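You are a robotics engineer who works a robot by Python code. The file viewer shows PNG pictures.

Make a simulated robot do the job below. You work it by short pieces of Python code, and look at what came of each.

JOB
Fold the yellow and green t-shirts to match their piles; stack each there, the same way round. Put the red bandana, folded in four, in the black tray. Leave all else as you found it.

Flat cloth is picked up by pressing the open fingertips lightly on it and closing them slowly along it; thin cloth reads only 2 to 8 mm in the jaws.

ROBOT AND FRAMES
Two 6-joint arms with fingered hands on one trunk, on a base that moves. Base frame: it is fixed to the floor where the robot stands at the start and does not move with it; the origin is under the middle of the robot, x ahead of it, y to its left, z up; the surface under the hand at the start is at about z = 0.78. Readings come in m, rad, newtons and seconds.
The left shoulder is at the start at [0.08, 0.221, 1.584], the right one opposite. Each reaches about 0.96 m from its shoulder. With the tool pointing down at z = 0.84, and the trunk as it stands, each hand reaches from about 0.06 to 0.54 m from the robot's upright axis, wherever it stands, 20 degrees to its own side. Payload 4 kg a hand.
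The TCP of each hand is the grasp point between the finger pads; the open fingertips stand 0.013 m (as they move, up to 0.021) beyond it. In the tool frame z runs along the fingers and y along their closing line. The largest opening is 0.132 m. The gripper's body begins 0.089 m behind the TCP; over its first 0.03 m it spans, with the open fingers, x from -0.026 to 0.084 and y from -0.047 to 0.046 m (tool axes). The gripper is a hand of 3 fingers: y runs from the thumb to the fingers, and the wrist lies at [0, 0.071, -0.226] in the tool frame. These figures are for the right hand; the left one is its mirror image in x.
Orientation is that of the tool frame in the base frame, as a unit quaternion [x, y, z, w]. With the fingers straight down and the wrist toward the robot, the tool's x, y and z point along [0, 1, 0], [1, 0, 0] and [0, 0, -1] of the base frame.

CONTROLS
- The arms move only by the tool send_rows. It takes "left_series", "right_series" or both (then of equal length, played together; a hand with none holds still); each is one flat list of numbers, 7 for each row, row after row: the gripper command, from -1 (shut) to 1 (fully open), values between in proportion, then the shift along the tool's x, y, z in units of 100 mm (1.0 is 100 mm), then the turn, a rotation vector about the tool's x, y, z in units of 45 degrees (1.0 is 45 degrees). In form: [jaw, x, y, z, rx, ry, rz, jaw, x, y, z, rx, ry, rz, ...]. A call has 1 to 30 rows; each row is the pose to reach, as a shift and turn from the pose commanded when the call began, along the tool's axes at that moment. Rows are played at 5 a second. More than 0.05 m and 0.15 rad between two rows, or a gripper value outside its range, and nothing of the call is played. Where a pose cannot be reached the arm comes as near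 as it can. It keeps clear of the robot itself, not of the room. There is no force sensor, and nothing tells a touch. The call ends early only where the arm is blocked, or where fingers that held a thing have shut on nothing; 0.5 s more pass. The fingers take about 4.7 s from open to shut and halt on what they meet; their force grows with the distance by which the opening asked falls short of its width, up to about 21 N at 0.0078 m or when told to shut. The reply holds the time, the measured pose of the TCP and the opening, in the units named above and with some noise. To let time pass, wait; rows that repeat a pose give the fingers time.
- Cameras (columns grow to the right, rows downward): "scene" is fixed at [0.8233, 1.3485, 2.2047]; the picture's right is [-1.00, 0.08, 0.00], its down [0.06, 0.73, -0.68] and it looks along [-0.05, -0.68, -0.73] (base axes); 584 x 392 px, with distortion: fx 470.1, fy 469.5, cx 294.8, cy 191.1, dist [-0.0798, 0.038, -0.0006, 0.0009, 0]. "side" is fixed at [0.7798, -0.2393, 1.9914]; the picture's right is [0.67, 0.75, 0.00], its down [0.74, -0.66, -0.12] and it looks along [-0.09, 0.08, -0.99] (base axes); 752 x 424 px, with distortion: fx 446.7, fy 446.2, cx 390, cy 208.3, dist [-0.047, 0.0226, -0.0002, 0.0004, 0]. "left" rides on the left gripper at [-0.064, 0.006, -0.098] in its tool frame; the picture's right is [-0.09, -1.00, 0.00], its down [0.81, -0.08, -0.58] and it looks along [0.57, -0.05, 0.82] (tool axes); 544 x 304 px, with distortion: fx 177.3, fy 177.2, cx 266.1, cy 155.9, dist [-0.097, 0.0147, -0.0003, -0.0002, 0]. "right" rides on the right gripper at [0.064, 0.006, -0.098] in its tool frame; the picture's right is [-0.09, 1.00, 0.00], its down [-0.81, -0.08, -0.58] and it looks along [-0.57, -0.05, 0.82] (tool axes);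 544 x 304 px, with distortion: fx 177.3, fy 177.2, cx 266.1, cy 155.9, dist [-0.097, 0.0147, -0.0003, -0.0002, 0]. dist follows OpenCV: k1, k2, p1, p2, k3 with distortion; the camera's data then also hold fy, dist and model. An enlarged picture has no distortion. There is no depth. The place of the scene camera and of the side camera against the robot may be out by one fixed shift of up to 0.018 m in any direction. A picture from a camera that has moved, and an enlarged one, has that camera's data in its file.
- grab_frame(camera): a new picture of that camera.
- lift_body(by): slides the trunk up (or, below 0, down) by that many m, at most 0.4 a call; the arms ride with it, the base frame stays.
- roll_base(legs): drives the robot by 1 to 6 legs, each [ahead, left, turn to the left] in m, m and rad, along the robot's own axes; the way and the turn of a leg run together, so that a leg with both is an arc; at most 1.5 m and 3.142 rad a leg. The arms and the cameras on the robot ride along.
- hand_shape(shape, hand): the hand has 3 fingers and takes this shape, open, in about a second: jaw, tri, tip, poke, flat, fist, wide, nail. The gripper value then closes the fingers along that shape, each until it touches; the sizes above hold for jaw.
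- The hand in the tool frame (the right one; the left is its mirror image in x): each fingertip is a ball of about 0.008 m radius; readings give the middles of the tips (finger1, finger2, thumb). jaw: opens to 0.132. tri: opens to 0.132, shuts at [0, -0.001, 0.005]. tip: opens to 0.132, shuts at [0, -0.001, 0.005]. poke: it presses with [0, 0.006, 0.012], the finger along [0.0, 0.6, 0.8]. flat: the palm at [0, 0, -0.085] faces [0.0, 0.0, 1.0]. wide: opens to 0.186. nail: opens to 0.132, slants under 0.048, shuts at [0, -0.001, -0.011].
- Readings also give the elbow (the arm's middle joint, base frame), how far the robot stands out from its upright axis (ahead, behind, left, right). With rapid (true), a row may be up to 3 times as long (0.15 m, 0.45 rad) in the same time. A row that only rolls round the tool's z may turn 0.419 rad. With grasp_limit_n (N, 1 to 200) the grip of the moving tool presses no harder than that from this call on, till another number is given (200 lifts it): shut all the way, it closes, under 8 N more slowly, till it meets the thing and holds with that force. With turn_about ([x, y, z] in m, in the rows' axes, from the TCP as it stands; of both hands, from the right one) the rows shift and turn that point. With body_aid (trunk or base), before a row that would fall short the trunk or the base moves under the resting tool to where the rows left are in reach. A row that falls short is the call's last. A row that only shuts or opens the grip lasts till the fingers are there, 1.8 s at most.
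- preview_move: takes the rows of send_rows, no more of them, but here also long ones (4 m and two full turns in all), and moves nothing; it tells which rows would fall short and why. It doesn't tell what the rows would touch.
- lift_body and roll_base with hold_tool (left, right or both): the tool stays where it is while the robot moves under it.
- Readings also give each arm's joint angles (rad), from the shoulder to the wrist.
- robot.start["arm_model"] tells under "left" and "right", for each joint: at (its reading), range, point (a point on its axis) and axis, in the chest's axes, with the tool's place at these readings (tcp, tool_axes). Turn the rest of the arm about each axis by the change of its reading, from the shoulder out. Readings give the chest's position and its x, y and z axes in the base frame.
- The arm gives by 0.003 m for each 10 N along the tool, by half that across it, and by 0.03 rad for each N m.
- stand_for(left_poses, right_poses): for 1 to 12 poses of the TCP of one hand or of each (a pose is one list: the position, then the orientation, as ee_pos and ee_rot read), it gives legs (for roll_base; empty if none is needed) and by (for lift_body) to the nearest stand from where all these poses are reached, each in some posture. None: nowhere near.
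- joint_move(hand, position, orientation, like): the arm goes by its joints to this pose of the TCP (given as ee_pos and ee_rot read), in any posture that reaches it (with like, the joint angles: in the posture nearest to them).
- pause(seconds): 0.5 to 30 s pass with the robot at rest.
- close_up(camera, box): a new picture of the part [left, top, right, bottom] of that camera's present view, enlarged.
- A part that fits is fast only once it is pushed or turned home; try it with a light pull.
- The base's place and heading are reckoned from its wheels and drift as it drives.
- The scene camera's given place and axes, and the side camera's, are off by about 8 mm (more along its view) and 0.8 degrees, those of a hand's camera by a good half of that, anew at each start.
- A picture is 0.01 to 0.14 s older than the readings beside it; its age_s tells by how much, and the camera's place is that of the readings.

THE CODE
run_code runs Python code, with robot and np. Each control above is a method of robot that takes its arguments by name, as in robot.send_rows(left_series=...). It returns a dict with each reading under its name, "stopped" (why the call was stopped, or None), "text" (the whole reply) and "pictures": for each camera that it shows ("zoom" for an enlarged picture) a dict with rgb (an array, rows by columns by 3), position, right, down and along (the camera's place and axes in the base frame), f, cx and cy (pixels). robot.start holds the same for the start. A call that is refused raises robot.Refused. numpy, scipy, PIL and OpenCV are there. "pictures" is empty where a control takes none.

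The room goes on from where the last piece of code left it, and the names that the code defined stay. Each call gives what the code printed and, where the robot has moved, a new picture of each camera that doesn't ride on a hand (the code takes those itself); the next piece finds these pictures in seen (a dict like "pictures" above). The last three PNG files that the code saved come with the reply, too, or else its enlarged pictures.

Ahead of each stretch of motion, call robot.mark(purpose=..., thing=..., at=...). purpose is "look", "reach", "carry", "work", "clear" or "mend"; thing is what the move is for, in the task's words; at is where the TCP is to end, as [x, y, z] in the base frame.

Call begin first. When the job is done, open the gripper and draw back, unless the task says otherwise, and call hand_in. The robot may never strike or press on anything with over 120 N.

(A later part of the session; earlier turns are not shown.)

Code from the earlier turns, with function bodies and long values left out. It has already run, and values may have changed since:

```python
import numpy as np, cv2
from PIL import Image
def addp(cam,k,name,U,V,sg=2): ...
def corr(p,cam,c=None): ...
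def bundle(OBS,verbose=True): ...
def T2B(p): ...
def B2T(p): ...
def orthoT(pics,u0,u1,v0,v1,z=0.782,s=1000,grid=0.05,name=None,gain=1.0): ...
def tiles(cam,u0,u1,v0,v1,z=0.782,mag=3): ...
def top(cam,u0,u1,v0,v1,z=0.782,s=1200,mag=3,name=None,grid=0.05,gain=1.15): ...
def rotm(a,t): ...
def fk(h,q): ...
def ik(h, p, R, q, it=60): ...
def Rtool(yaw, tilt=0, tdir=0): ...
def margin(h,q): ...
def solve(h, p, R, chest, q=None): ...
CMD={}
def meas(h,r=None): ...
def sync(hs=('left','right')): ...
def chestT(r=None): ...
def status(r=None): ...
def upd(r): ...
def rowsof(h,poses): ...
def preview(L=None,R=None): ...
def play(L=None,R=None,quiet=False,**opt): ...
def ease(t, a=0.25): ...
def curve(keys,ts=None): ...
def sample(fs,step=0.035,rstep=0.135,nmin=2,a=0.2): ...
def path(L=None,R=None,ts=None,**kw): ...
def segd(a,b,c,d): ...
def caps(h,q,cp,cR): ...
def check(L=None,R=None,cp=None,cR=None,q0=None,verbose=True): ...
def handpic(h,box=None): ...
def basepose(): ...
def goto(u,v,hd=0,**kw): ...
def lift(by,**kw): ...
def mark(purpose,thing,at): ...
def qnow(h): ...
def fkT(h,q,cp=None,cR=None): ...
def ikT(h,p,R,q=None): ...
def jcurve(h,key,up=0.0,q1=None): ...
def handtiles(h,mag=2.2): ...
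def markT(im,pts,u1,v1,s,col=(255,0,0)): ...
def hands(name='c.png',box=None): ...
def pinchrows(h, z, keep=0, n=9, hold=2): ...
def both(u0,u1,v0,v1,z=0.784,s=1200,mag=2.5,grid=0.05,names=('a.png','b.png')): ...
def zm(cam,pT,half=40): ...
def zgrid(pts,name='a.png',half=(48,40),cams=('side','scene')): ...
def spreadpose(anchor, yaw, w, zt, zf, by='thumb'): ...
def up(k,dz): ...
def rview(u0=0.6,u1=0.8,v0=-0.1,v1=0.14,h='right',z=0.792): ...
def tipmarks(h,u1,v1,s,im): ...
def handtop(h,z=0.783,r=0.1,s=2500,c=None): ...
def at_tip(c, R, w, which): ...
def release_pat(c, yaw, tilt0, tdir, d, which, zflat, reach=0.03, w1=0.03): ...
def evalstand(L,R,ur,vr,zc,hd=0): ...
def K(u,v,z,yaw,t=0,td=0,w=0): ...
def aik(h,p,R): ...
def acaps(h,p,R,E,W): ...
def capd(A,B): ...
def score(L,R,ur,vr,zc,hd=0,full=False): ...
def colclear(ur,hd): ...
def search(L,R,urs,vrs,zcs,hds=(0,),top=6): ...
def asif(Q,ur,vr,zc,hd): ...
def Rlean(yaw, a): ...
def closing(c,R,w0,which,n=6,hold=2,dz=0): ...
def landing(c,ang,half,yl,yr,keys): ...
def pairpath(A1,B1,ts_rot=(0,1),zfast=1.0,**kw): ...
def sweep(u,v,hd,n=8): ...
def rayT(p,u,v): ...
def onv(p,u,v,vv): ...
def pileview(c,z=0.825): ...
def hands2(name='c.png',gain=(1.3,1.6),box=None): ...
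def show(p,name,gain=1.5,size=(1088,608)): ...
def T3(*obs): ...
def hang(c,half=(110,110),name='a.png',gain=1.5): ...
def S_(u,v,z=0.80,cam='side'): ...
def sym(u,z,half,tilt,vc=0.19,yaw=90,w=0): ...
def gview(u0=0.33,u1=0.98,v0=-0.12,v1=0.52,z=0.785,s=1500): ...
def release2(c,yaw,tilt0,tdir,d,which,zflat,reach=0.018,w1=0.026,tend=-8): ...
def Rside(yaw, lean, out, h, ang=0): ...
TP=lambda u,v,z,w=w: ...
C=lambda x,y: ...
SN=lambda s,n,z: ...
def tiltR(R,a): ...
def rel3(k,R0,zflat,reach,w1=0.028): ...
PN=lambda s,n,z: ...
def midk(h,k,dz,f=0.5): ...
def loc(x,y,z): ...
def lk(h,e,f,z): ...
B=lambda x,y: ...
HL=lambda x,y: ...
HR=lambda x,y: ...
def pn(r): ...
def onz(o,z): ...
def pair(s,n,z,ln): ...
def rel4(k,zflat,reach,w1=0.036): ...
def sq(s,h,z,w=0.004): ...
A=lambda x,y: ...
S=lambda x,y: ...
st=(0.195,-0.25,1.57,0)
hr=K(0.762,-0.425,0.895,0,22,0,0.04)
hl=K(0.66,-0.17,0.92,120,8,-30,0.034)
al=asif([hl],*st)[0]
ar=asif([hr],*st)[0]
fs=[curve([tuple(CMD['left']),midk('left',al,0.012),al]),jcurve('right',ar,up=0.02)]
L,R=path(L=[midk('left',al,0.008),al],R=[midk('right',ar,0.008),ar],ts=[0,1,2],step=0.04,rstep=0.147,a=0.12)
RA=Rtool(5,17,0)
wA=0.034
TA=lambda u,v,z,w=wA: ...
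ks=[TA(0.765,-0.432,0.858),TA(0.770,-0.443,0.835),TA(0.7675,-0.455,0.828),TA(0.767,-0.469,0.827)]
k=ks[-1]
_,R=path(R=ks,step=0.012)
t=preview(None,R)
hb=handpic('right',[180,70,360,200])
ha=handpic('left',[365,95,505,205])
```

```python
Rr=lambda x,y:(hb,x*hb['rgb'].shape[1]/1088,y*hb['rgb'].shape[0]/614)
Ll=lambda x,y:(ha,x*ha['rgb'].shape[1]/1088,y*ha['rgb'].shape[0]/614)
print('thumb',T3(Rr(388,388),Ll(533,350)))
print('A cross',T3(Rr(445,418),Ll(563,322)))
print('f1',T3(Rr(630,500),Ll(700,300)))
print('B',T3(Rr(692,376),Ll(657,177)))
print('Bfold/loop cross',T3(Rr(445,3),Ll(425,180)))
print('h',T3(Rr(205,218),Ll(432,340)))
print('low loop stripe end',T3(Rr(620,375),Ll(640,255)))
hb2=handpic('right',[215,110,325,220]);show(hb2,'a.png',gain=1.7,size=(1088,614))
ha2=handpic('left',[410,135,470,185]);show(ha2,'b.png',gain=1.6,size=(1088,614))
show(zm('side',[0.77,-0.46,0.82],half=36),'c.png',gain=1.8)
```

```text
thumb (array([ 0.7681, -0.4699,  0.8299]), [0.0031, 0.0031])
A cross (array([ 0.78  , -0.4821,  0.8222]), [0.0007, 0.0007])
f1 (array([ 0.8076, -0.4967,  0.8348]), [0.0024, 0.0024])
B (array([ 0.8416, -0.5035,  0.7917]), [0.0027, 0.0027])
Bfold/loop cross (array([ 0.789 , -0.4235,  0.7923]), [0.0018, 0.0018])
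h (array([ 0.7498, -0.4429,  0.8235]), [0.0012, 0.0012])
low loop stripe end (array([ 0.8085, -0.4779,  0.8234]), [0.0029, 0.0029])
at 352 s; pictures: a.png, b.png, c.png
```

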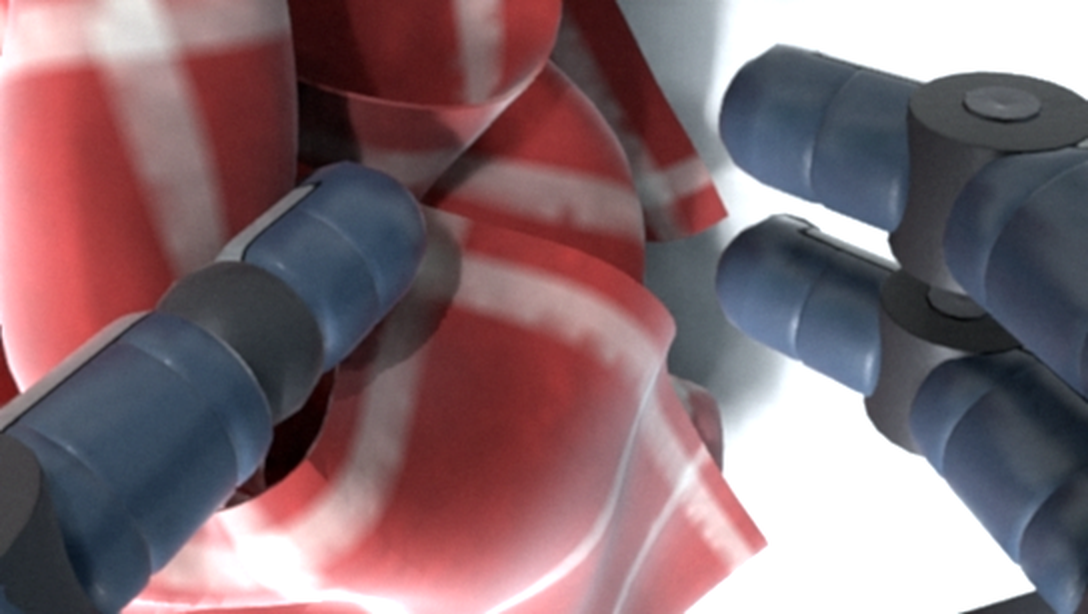

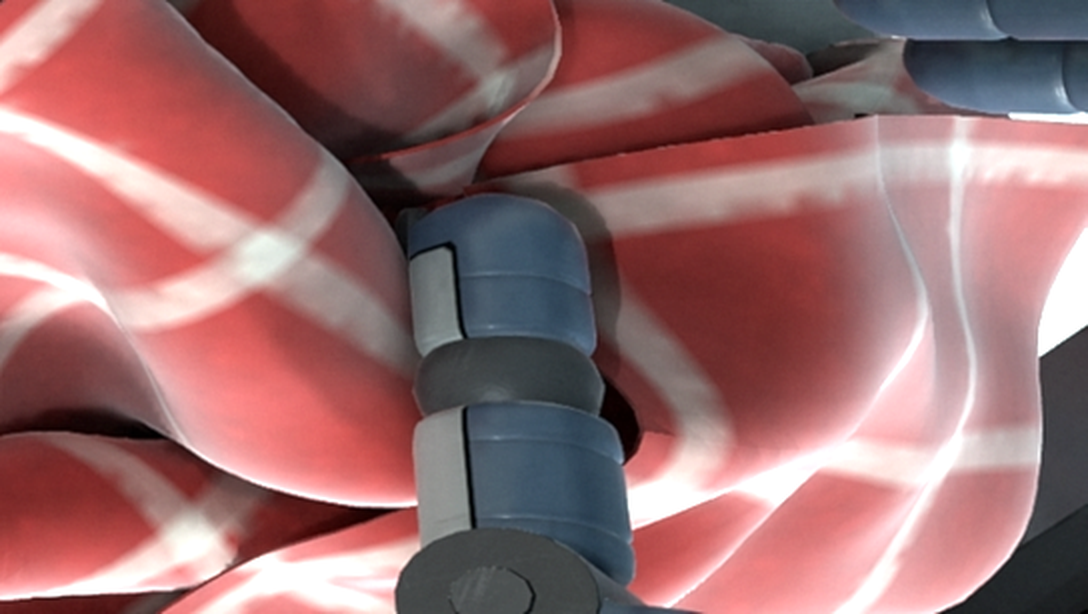

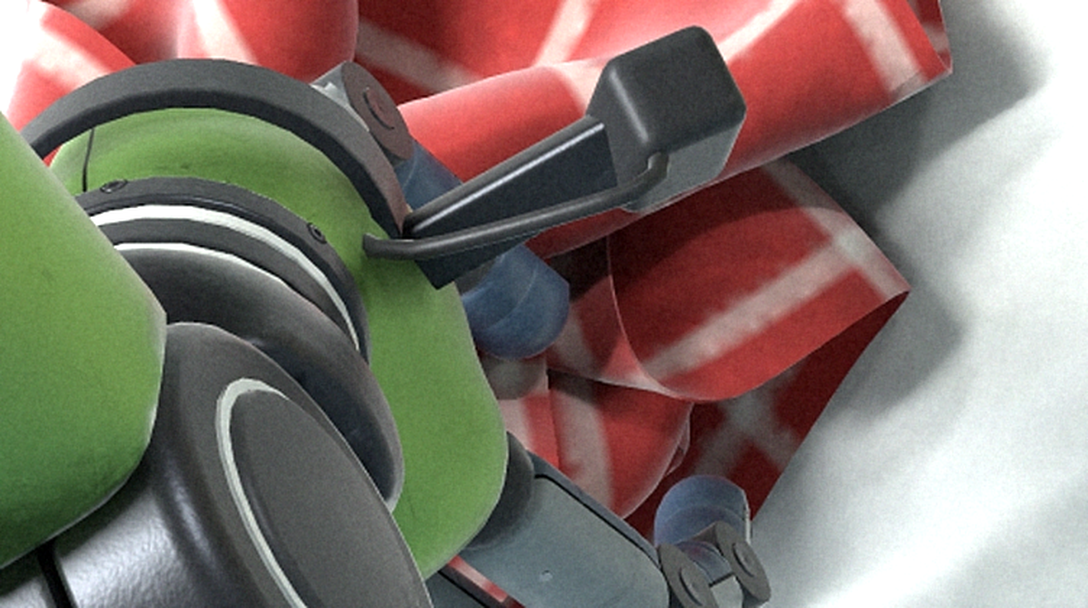

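```python
top('side',0.66,0.82,-0.47,-0.33,z=0.787,s=5000,mag=8,name='a.png',grid=0.02,gain=1.5)
Image.fromarray(np.clip(handtop('right',z=0.787,r=0.07,s=5000,c=[0.74,-0.41,0.8])*1.3,0,255).astype(np.uint8)).save('b.png')
ha2=handpic('left',[380,110,440,160]);show(ha2,'c.png',gain=1.4,size=(1088,614))
for yaw in(80,100,120,150):
    print(yaw,score([K(0.735,-0.39,0.793,yaw),K(0.69,-0.39,0.793,yaw)],None,*chestT()[0],0.6,True))
```

```text
80 [[(-0.33, [-0.56, 0.65, 0.3, 0.89, -0.88, 1.39])], [(-0.19, [-0.61, 0.61, 0.3, 0.92, -0.83, 1.38])]]
100 [[(-0.25, [-0.59, 0.63, 0.3, 0.92, -0.63, 1.64])], [(-0.13, [-0.64, 0.59, 0.3, 0.96, -0.57, 1.63])]]
120 [[(-0.2, [-0.63, 0.62, 0.3, 0.81, -0.38, 2.03])], [(-0.08, [-0.68, 0.58, 0.3, 0.83, -0.32, 2.04])]]
150 [[(-0.19, [-0.7, 0.61, 0.3, -0.44, -0.25, -2.58])], [(-0.07, [-0.75, 0.58, 0.3, -0.64, -0.24, -2.35])]]
at 352 s; pictures: a.png, b.png, c.png
```

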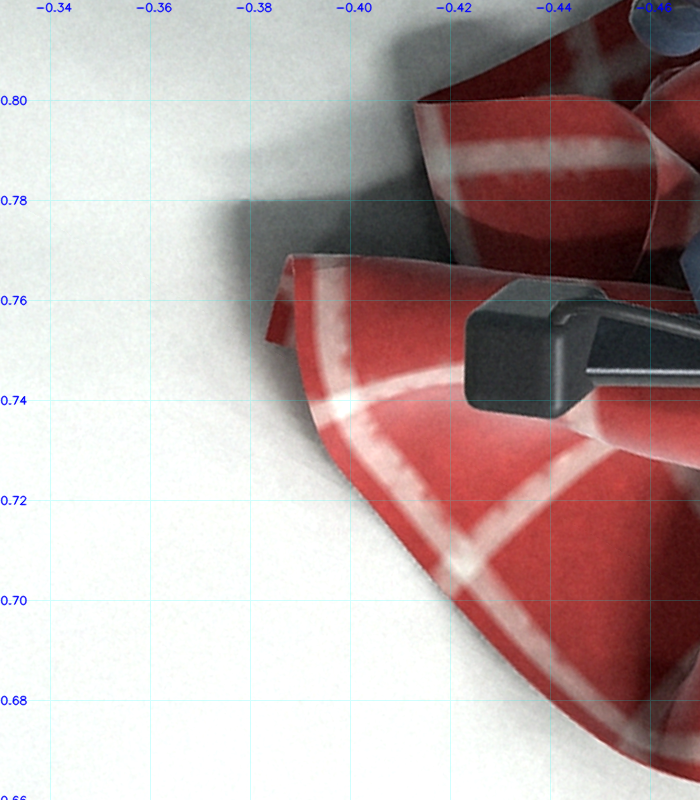

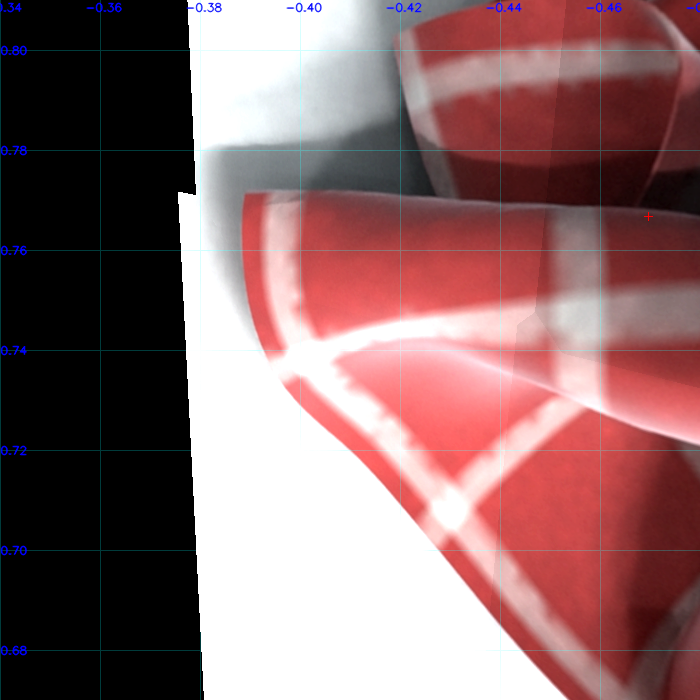

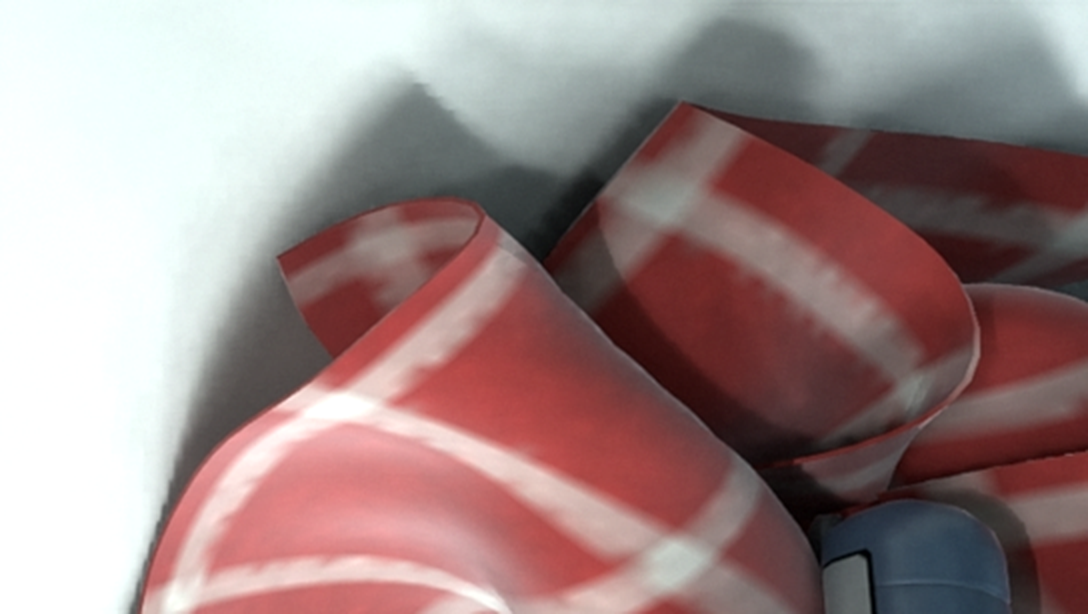

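```python
hl=K(0.757,-0.392,0.845,90,0,0,0.034);hr=K(0.66,-0.59,0.92,-25,12,0,0.05)
for zc in(1.47,1.44):
    print(score([hl,up(hl,-0.052)],[hr,hr],*chestT()[0][:2],zc,0.6,True))
dz=0.125
hl2=up(hl,dz);hr2=up(hr,dz)
KR=[up(tuple(CMD['right']),0.04),midk('right',hr2,0.03),hr2]
KL=[(CMD['left'][0]+[0.005,-0.01,0.012],CMD['left'][1],0.034),midk('left',hl2,0.008,0.4),hl2]
L,R=path(L=KL,R=KR,ts=[0,0.8,2,3.6],step=0.035)
check(L,R);t=preview(L,R);print(t[:100])
```

```text
[[(0.23, [-0.56, 0.61, 0.74, 0.68, -1.05, 1.86]), (-0.32, [0.38, 0.14, 1.69, 0.15, -2.32, 0.11]), 0.099], [(-0.03, [-0.56, 0.75, 0.3, 0.83, -0.84, 1.62]), (-0.32, [0.38, 0.14, 1.69, 0.15, -2.32, 0.11]), 0.121]]
[[(0.3, [-0.56, 0.57, 0.89, 0.65, -1.14, 1.94]), (-0.4, [0.38, 0.15, 1.76, 0.16, -2.41, 0.13]), 0.099], [(0.14, [-0.56, 0.66, 0.57, 0.73, -0.97, 1.77]), (-0.4, [0.38, 0.15, 1.76, 0.16, -2.41, 0.13]), 0.121]]
n 17 {'left': 'err 0.0001 marg 0.84@(16, 2) dq 0.11', 'right': 'err 0.1746 marg 0.00@(7, 4) dq 0.17'} arms 0.104 zmin 0.914 umax 0.847
right hand would fall short: row 9, 10, 11, 12, 13, 14, 15, 16, 17 (row 9: joint 5 at its end (1 is
at 352 s; pictures: scene, side
```

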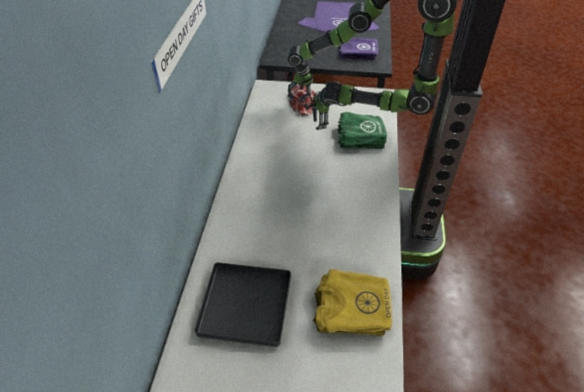

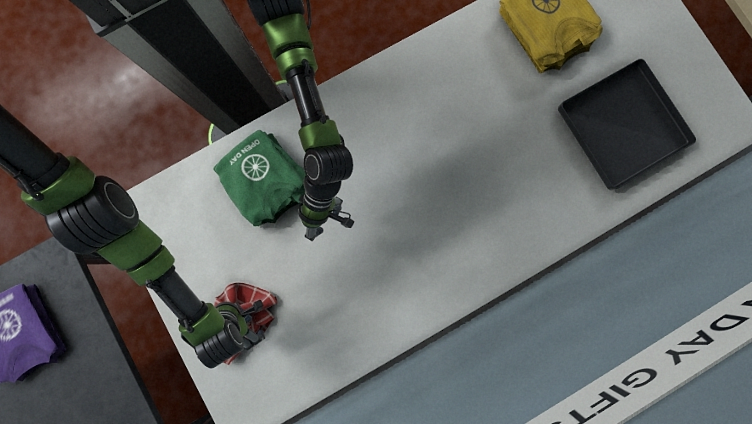

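```python
hr=K(0.68,-0.585,0.915,-65,22,0,0.05)
dz=0.13
print(score([hl,up(hl,-0.052)],[hr,hr],*chestT()[0][:2],1.44,0.6,True))
hl2=up(hl,dz);hr2=up(hr,dz)
KR=[up(tuple(CMD['right']),0.04),midk('right',hr2,0.012),hr2]
KL=[(CMD['left'][0]+[0.005,-0.01,0.012],CMD['left'][1],0.034),midk('left',hl2,0.008,0.4),hl2]
L,R=path(L=KL,R=KR,ts=[0,0.8,2,3.6],step=0.035)
check(L,R);t=preview(L,R);print(t[:100]);assert 'every row' in t
mark('reach','red bandana, corner at the left tip of the heap',[0.757,-0.40,0.793])
play(L,R)
lift(-dz);CMD['left'][2]=0.034;CMD['right'][2]=0.05
Image.fromarray(np.clip(handtop('left',z=0.787,r=0.08,s=5000,c=[0.75,-0.41,0.8])*1.2,0,255).astype(np.uint8)).save('a.png')
hands2(gain=(1.1,1.3))
top('side',0.62,0.92,-0.66,-0.34,z=0.80,s=3000,mag=6,name='b.png',grid=0.02,gain=1.5)
```

```text
[[(0.3, [-0.56, 0.57, 0.89, 0.65, -1.14, 1.94]), (-0.06, [0.49, 0.05, 1.83, 0.65, -2.07, 0.79]), 0.117], [(0.14, [-0.56, 0.66, 0.57, 0.73, -0.97, 1.77]), (-0.06, [0.49, 0.05, 1.83, 0.65, -2.07, 0.79]), 0.126]]
n 18 {'left': 'err 0.0001 marg 0.84@(14, 4) dq 0.11', 'right': 'err 0.0215 marg 0.00@(11, 4) dq 0.15'} arms 0.116 zmin 0.914 umax 0.847
right hand would fall short: row 13, 14, 15, 16, 17, 18 (row 13: joint 5 at its end (1 is at the sho
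Traceback (most recent call last):
  File "code131", line 8, in <module>
    check(L,R);t=preview(L,R);print(t[:100]);assert 'every row' in t
                                                    ^^^^^^^^^^^^^^^^
AssertionError
at 352 s; pictures: scene, side
```

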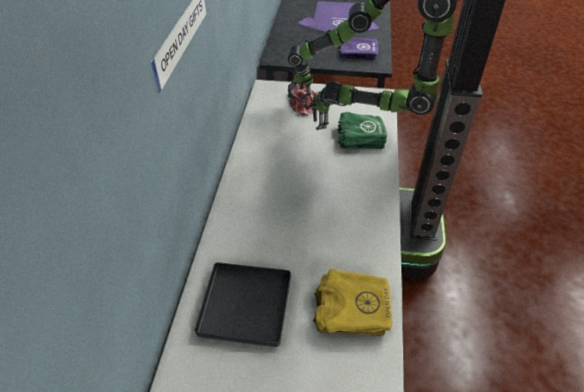

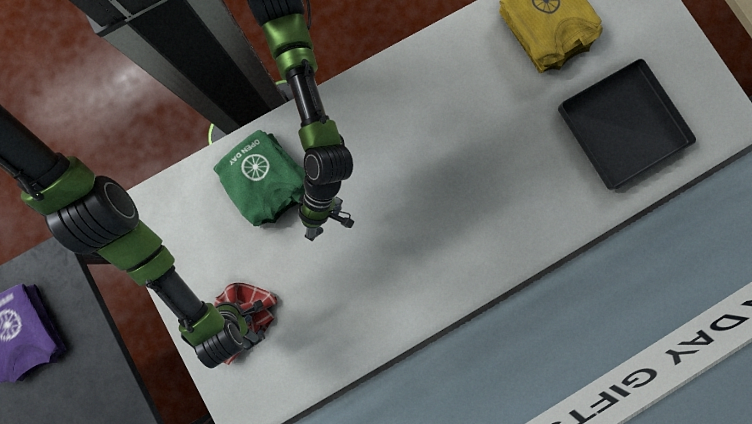

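```python
hr=K(0.72,-0.575,0.915,-70,35,0,0.05)
print(score([hl,up(hl,-0.052)],[hr,hr],*chestT()[0][:2],1.44,0.6,True))
hr2=up(hr,dz)
KR=[up(tuple(CMD['right']),0.04),midk('right',hr2,0.012),hr2]
L,R=path(L=KL,R=KR,ts=[0,0.8,2,3.6],step=0.035)
check(L,R);t=preview(L,R);print(t[:100]);assert 'every row' in t
mark('reach','red bandana, corner at the left tip of the heap',[0.757,-0.40,0.793])
play(L,R)
lift(-dz);CMD['left'][2]=0.034;CMD['right'][2]=0.05
Image.fromarray(np.clip(handtop('left',z=0.787,r=0.08,s=5000,c=[0.75,-0.41,0.8])*1.2,0,255).astype(np.uint8)).save('a.png')
hands2(gain=(1.1,1.3))
top('side',0.62,0.92,-0.66,-0.34,z=0.80,s=3000,mag=6,name='b.png',grid=0.02,gain=1.5)
```

```text
[[(0.3, [-0.56, 0.57, 0.89, 0.65, -1.14, 1.94]), (0.2, [0.49, -0.0, 1.82, 0.74, -1.81, 0.72]), 0.11], [(0.14, [-0.56, 0.66, 0.57, 0.73, -0.97, 1.77]), (0.2, [0.49, -0.0, 1.82, 0.74, -1.81, 0.72]), 0.105]]
n 19 {'left': 'err 0.0001 marg 0.84@(14, 4) dq 0.10', 'right': 'err 0.0002 marg 0.15@(12, 4) dq 0.14'} arms 0.107 zmin 0.913 umax 0.847
every row is in reach
left fingertips at the last pose, as now bent (base frame): [[0.676, -0.52, 0.
t=356.4 stopped: None chest [ 0.197 -0.25   1.57 ] hd 0.6
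  left [ 0.7576 -0.3933  0.9741] err [ 0.6 -1.3 -0.9] rot 0.005 w 0.0315 tips [[-0.0119, 0.0249, 0.0052], [0.012, 0.0258, 0.0049], [0.0003, -0.0261, 0.0047]] q [-0.56, 0.55, 0.93, 0.64, -1.15, 1.95]
  right [ 0.7206 -0.5758  1.0441] err [ 0.6 -0.8 -0.9] rot 0.003 w 0.0486 tips [[0.0115, 0.0329, 0.0053], [-0.0112, 0.0332, 0.0053], [0.0003, -0.0335, 0.0043]] q [0.48, -0.01, 1.83, 0.74, -1.81, 0.73]
t=358.6 stopped: None chest [ 0.196 -0.25   1.44 ] hd 0.6
  left [ 0.7572 -0.3929  0.8446] err [0. 0. 0.] rot 0.000 w 0.0315 tips [[-0.0119, 0.0249, 0.0052], [0.012, 0.0258, 0.0049], [0.0003, -0.0261, 0.0047]] q [-0.56, 0.55, 0.93, 0.64, -1.15, 1.95]
  right [ 0.72   -0.5754  0.9152] err [0. 0. 0.] rot 0.000 w 0.0486 tips [[0.0115, 0.0329, 0.0053], [-0.0112, 0.0332, 0.0053], [0.0003, -0.0335, 0.0043]] q [0.48, -0.01, 1.84, 0.74, -1.81, 0.73]
at 359 s; pictures: scene, side, a.png, c.png, b.png
```

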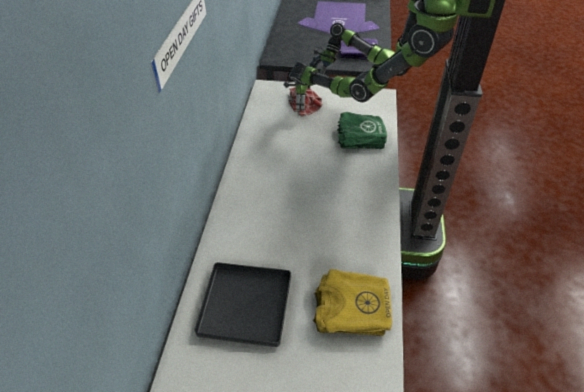

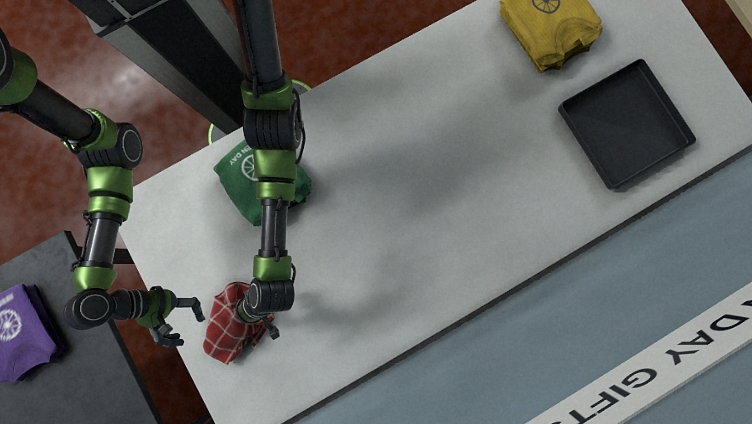

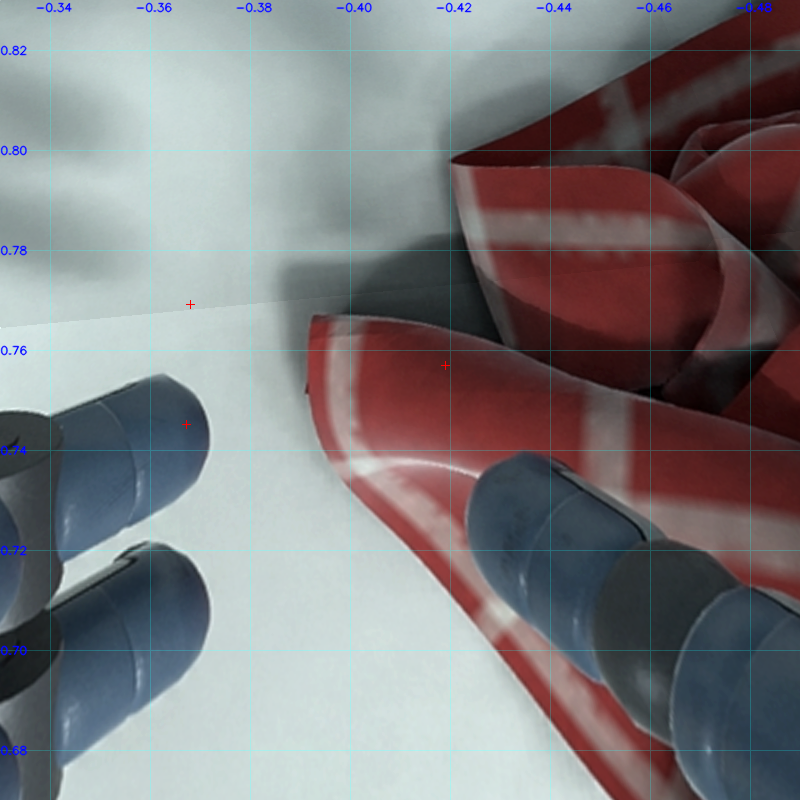

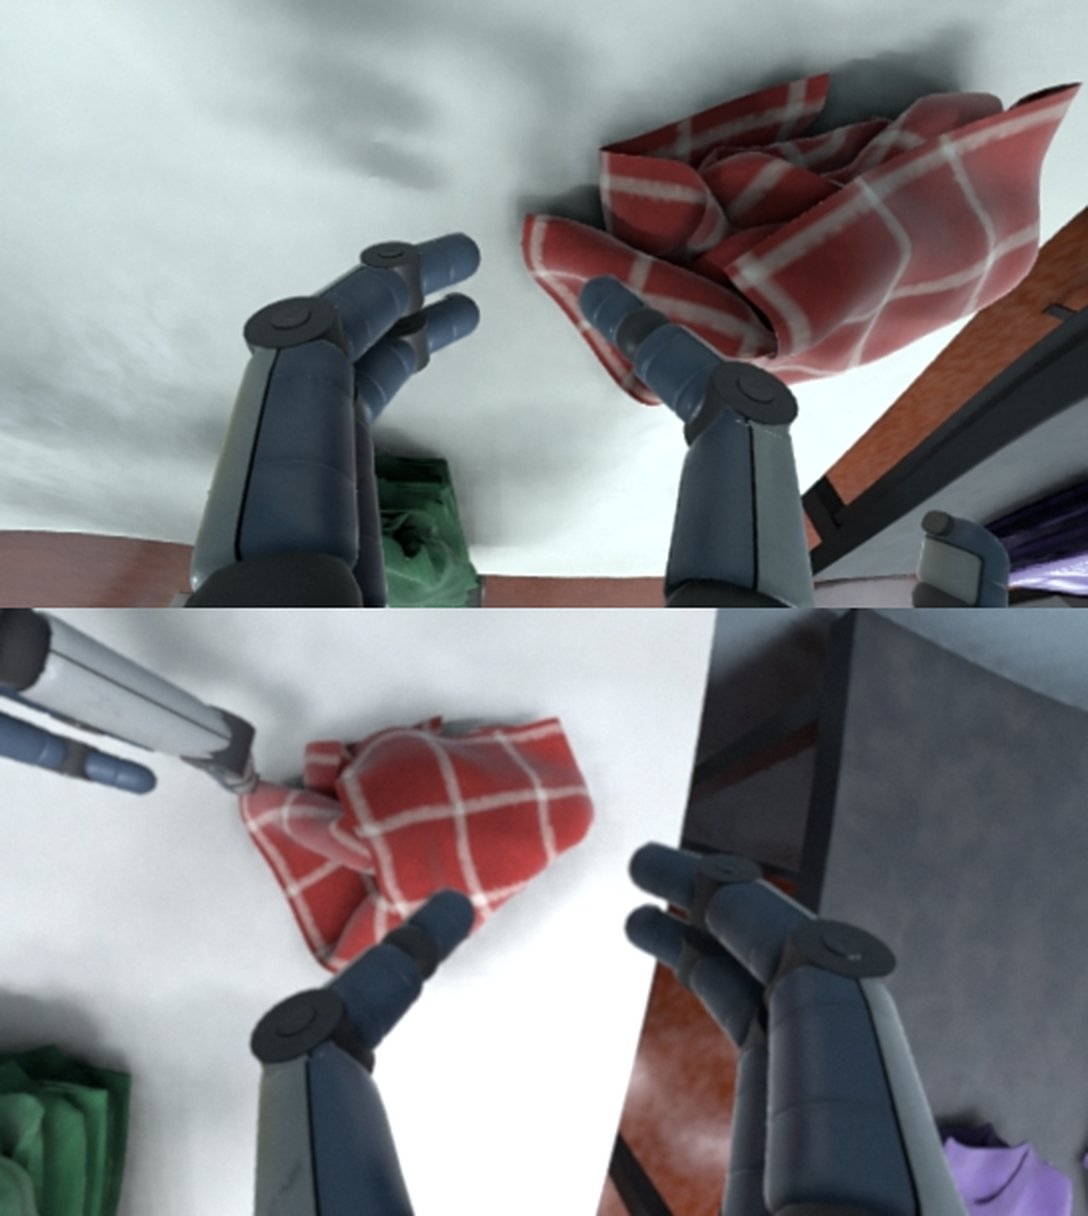

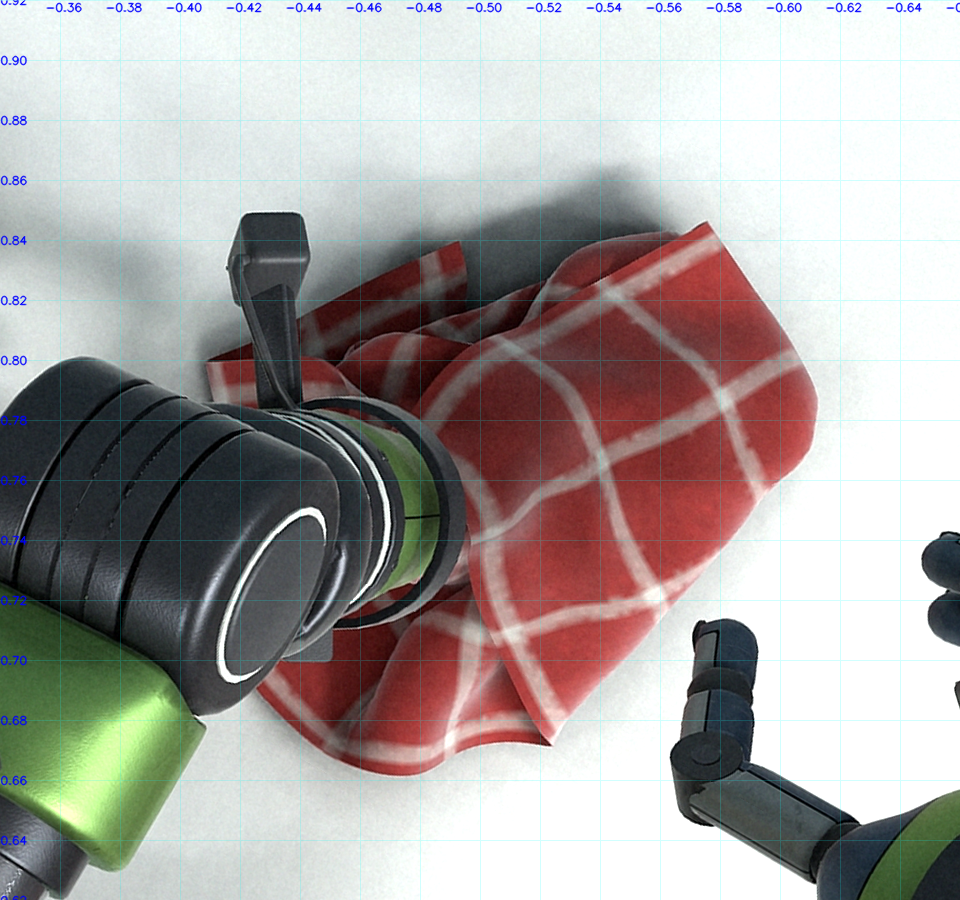

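```python
w=0.030;cl=[0.7545,-0.4235,0.7888]
kl=spreadpose(cl[:2],90,w,cl[2],0.7878,by='thumb');print(kl[0])
L,_=path(L=[up(kl,0.022),kl],step=0.014,nmin=5);L+=[kl]
L2=closing(cl,kl[1],w,'thumb',n=7,hold=2)
check(L+L2,None);t=preview(L+L2,None);assert 'every row' in t
play(L,None);play(L2,None)
mark('work','red bandana: lift it by a corner to shake it out',[0.76,-0.36,1.2])
L,_=path(L=[K(0.753,-0.408,0.82,90),K(0.745,-0.385,0.87,90,4,0)],step=0.02)
play(L,None)
hands2(gain=(1.1,1.3))
show(zm('scene',[0.76,-0.45,0.83],half=30),'a.png',gain=1.5,size=(1168,784))
```

```text
[ 0.7545     -0.39975649  0.79275548]
n 15 {'left': 'err 0.0001 marg 0.38@(12, 2) dq 0.10', 'right': 'err 0.0000 marg 9.00@None dq 0.00'} arms 0.077 zmin 0.873 umax 0.844
t=360.3 stopped: None chest [ 0.196 -0.25   1.441] hd 0.6
  left [ 0.7553 -0.4012  0.7947] err [ 0.8 -1.5  1.9] rot 0.008 w 0.0299 tips [[-0.0124, 0.0233, 0.0061], [0.0114, 0.0237, 0.0044], [0.0007, -0.0235, 0.0026]] q [-0.57, 0.65, 0.6, 0.71, -0.97, 1.8]
  right [ 0.7196 -0.5753  0.9146] err [-0.3  0.  -0.6] rot 0.000 w 0.0486 tips [[0.0115, 0.0329, 0.0053], [-0.0112, 0.0332, 0.0053], [0.0003, -0.0335, 0.0043]] q [0.48, -0.01, 1.83, 0.74, -1.81, 0.73]
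t=362.7 stopped: None chest [ 0.196 -0.25   1.44 ] hd 0.6
  left [ 0.7552 -0.4144  0.7918] err [ 0.7 -0.3 -0.7] rot 0.002 w 0.0027 tips [[-0.0121, 0.0027, 0.0022], [0.0124, 0.0047, 0.0016], [0.0004, -0.0011, -0.0012]] q [-0.59, 0.71, 0.48, 0.73, -0.92, 1.78]
  right [ 0.7204 -0.5753  0.9147] err [ 0.4  0.1 -0.5] rot 0.000 w 0.0486 tips [[0.0115, 0.0329, 0.0053], [-0.0112, 0.0332, 0.0053], [0.0003, -0.0335, 0.0043]] q [0.48, -0.01, 1.83, 0.74, -1.81, 0.73]
t=364.3 stopped: None chest [ 0.196 -0.25   1.44 ] hd 0.6
  left [ 0.7453 -0.3848  0.87  ] err [0.3 0.2 0. ] rot 0.004 w 0.0022 tips [[-0.0121, 0.0027, 0.0022], [0.0116, 0.003, 0.0024], [0.0004, -0.0011, -0.0012]] q [-0.56, 0.44, 1.18, 0.59, -1.21, 2.01]
  right [ 0.7204 -0.5753  0.9147] err [ 0.4  0.1 -0.5] rot 0.003 w 0.0486 tips [[0.0115, 0.0329, 0.0053], [-0.0112, 0.0332, 0.0053], [0.0003, -0.0335, 0.0043]] q [0.48, -0.01, 1.83, 0.74, -1.81, 0.73]
at 365 s; pictures: scene, side, c.png, a.png
```

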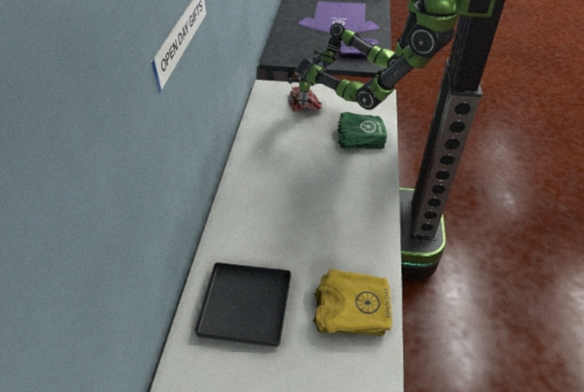

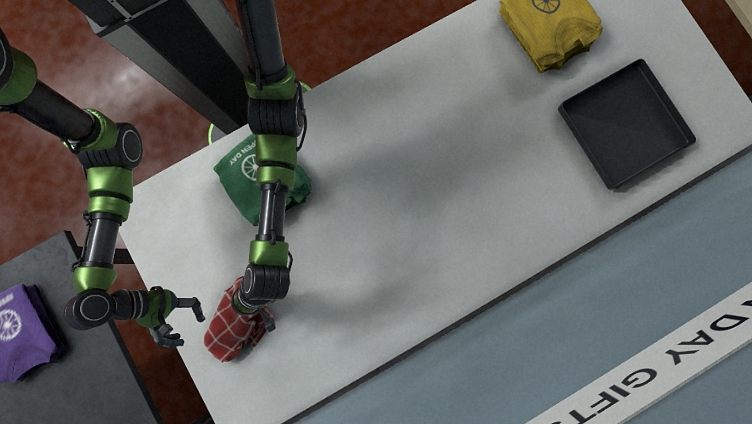

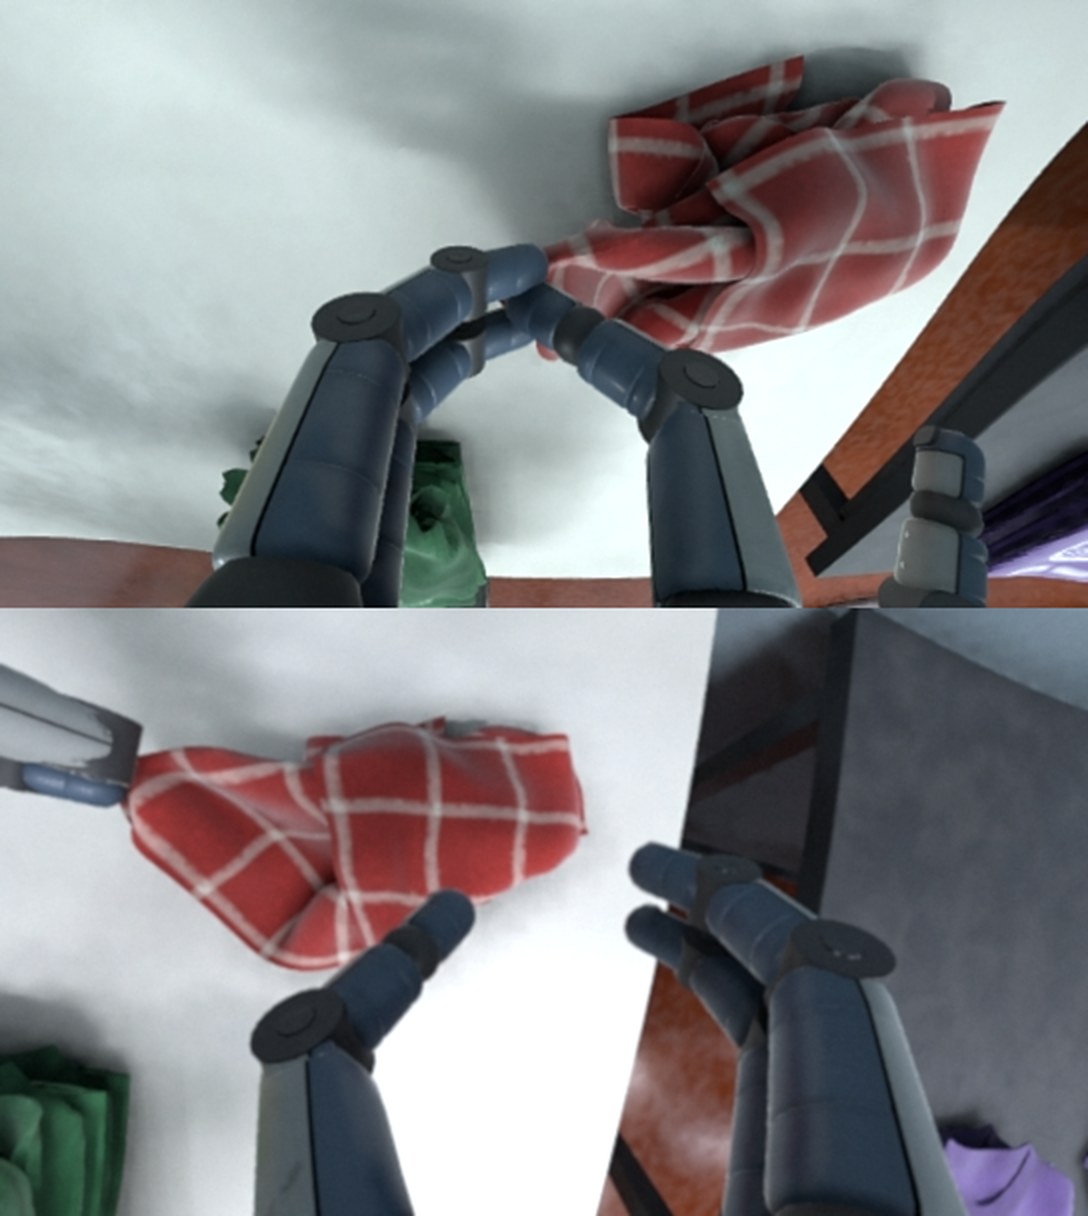

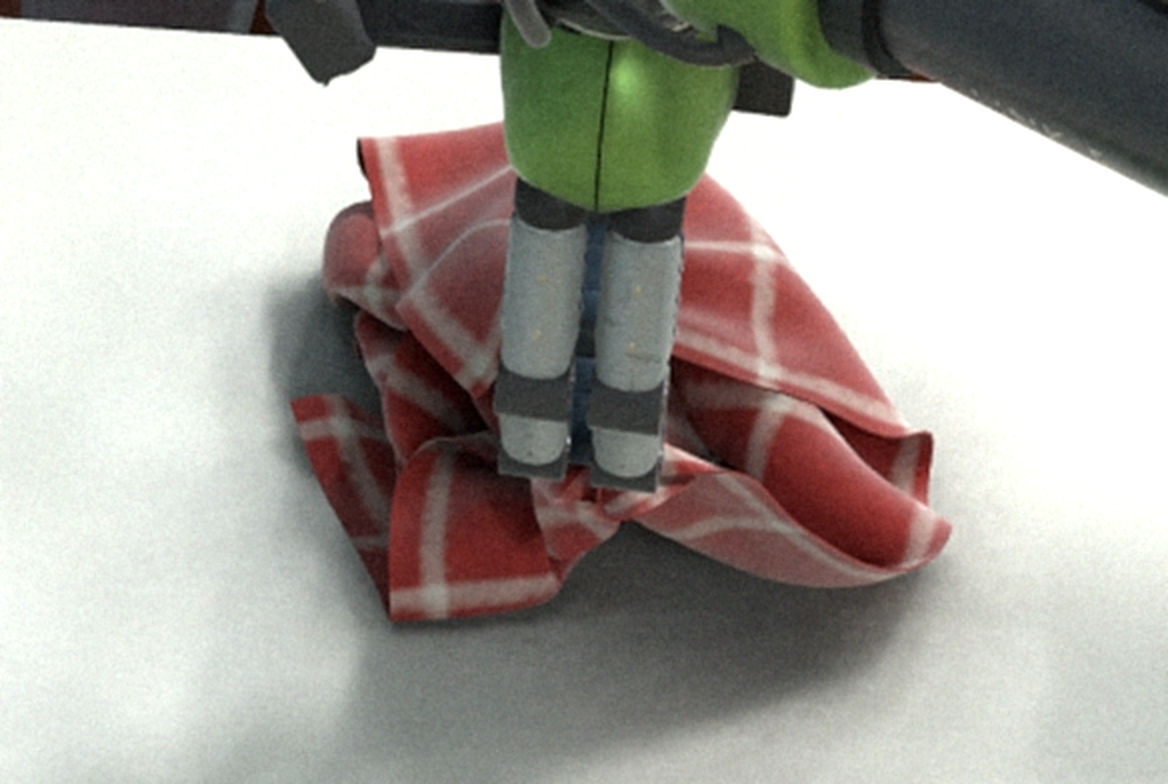

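```python
KL=[K(0.75,-0.36,0.96,90,14,0),K(0.765,-0.32,1.07,90,32,0),K(0.78,-0.27,1.18,90,55,0)]
for x in score(KL,[tuple(CMD['right'])]*3,*chestT()[0],0.6,True): print(x)
L,_=path(L=KL,step=0.035)
check(L,None);t=preview(L,None);print(t[:60]);assert 'every row' in t
play(L,None)
lift(0.16);CMD['left'][2]=0;CMD['right'][2]=0.05
c=CMD['left'][0]-[0,0,0.3]
z1=hang(c,half=(100,100),name='a.png',gain=1.4)
z2=zm('side',c,120);show(z2,'b.png',gain=1.5)
ha,hb=hands2(gain=(1.1,1.3))
```

```text
[(0.38, [-0.56, 0.35, 1.55, 0.48, -1.35, 2.06]), (0.2, [0.49, -0.0, 1.82, 0.74, -1.81, 0.72]), 0.133]
[(0.2, [-0.55, 0.27, 1.92, 0.36, -1.41, 1.99]), (0.2, [0.49, -0.0, 1.82, 0.74, -1.81, 0.72]), 0.196]
[(0.05, [-0.5, 0.2, 2.21, 0.29, -1.32, 1.78]), (0.2, [0.49, -0.0, 1.82, 0.74, -1.81, 0.72]), 0.273]
n 13 {'left': 'err 0.0001 marg 0.36@(12, 2) dq 0.14', 'right': 'err 0.0000 marg 9.00@None dq 0.00'} arms 0.102 zmin 0.956 umax 0.824
every row is in reach
left fingertips at the last pose, as n
t=367.7 stopped: None chest [ 0.196 -0.249  1.44 ] hd 0.6
  left [ 0.7811 -0.2686  1.1795] err [ 1.1  1.4 -0.5] rot 0.006 w 0.0017 tips [[-0.012, 0.0017, 0.0029], [0.0116, 0.003, 0.0024], [0.0004, -0.0011, -0.0012]] q [-0.49, 0.19, 2.22, 0.3, -1.33, 1.78]
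  right [ 0.7205 -0.5752  0.9147] err [ 0.6  0.2 -0.5] rot 0.000 w 0.0486 tips [[0.0115, 0.0329, 0.0053], [-0.0112, 0.0332, 0.0053], [0.0003, -0.0335, 0.0043]] q [0.48, -0.01, 1.83, 0.74, -1.81, 0.73]
t=369.5 stopped: the held thing left the tool; the commanded pose is now the measured one chest [ 0.196 -0.249  1.522] hd 0.6
  left [ 0.7812 -0.269   1.2677] err [0. 0. 0.] rot 0.000 w 0.0014 tips [[-0.012, 0.0044, 0.004], [0.0117, 0.0059, 0.0039], [-0.0011, -0.0068, 0.003]] q [-0.49, 0.21, 2.23, 0.3, -1.35, 1.78]
  right [ 0.7205 -0.5756  1.0034] err [0. 0. 0.] rot 0.000 w 0.0486 tips [[0.0115, 0.0329, 0.0053], [-0.0112, 0.0332, 0.0053], [0.0003, -0.0335, 0.0043]] q [0.48, -0.0, 1.85, 0.74, -1.82, 0.74]
clock: 369.5
left_ee_pos: [0.7082, -0.4255, 1.2677]
left_ee_rot: [0.095, 0.882, -0.049, 0.458]
left_grip_width: 0.0014
left_shape: jaw
left_fingertips: [[-0.012, 0.0044, 0.004], [0.0117, 0.0059, 0.0039], [-0.0011, -0.0068, 0.003]]
left_joint angles: [-0.489, 0.206, 0.0, 2.231, 0.295, -1.349, 1.784]
left_elbow: [0.348, -0.156, 1.163]
right_ee_pos: [0.5851, -0.7128, 1.0034]
right_ee_rot: [0.952, 0.068, 0.288, 0.084]
right_grip_width: 0.0486
right_shape: jaw
right_fingertips: [[0.0115, 0.0329, 0.0053], [-0.0112, 0.0332, 0.0053], [0.0003, -0.0335, 0.0043]]
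right_joint angles: [0.48, -0.003, 0.0, 1.85, 0.74, -1.822, 0.74]
right_elbow: [0.2, -0.539, 1.147]
right hand out of reach, approached as far as the arm can: row 1
trunk travel left (down, up): [-0.775, 0.065]
robot x, y, heading: [0.1359, -0.2826, -0.199]
stands out: [0.61, 0.29, 0.32, 0.46]
chest position: [0.1398, -0.2847, 1.5217]
chest axes: [[0.9794, -0.2018, -0.0019], [0.2018, 0.9794, 0.0007], [0.0018, -0.0011, 1.0]]
stopped: the held thing left the tool; the commanded pose is now the measured one
at 369 s; pictures: scene, side, a.png, b.png, c.png
```

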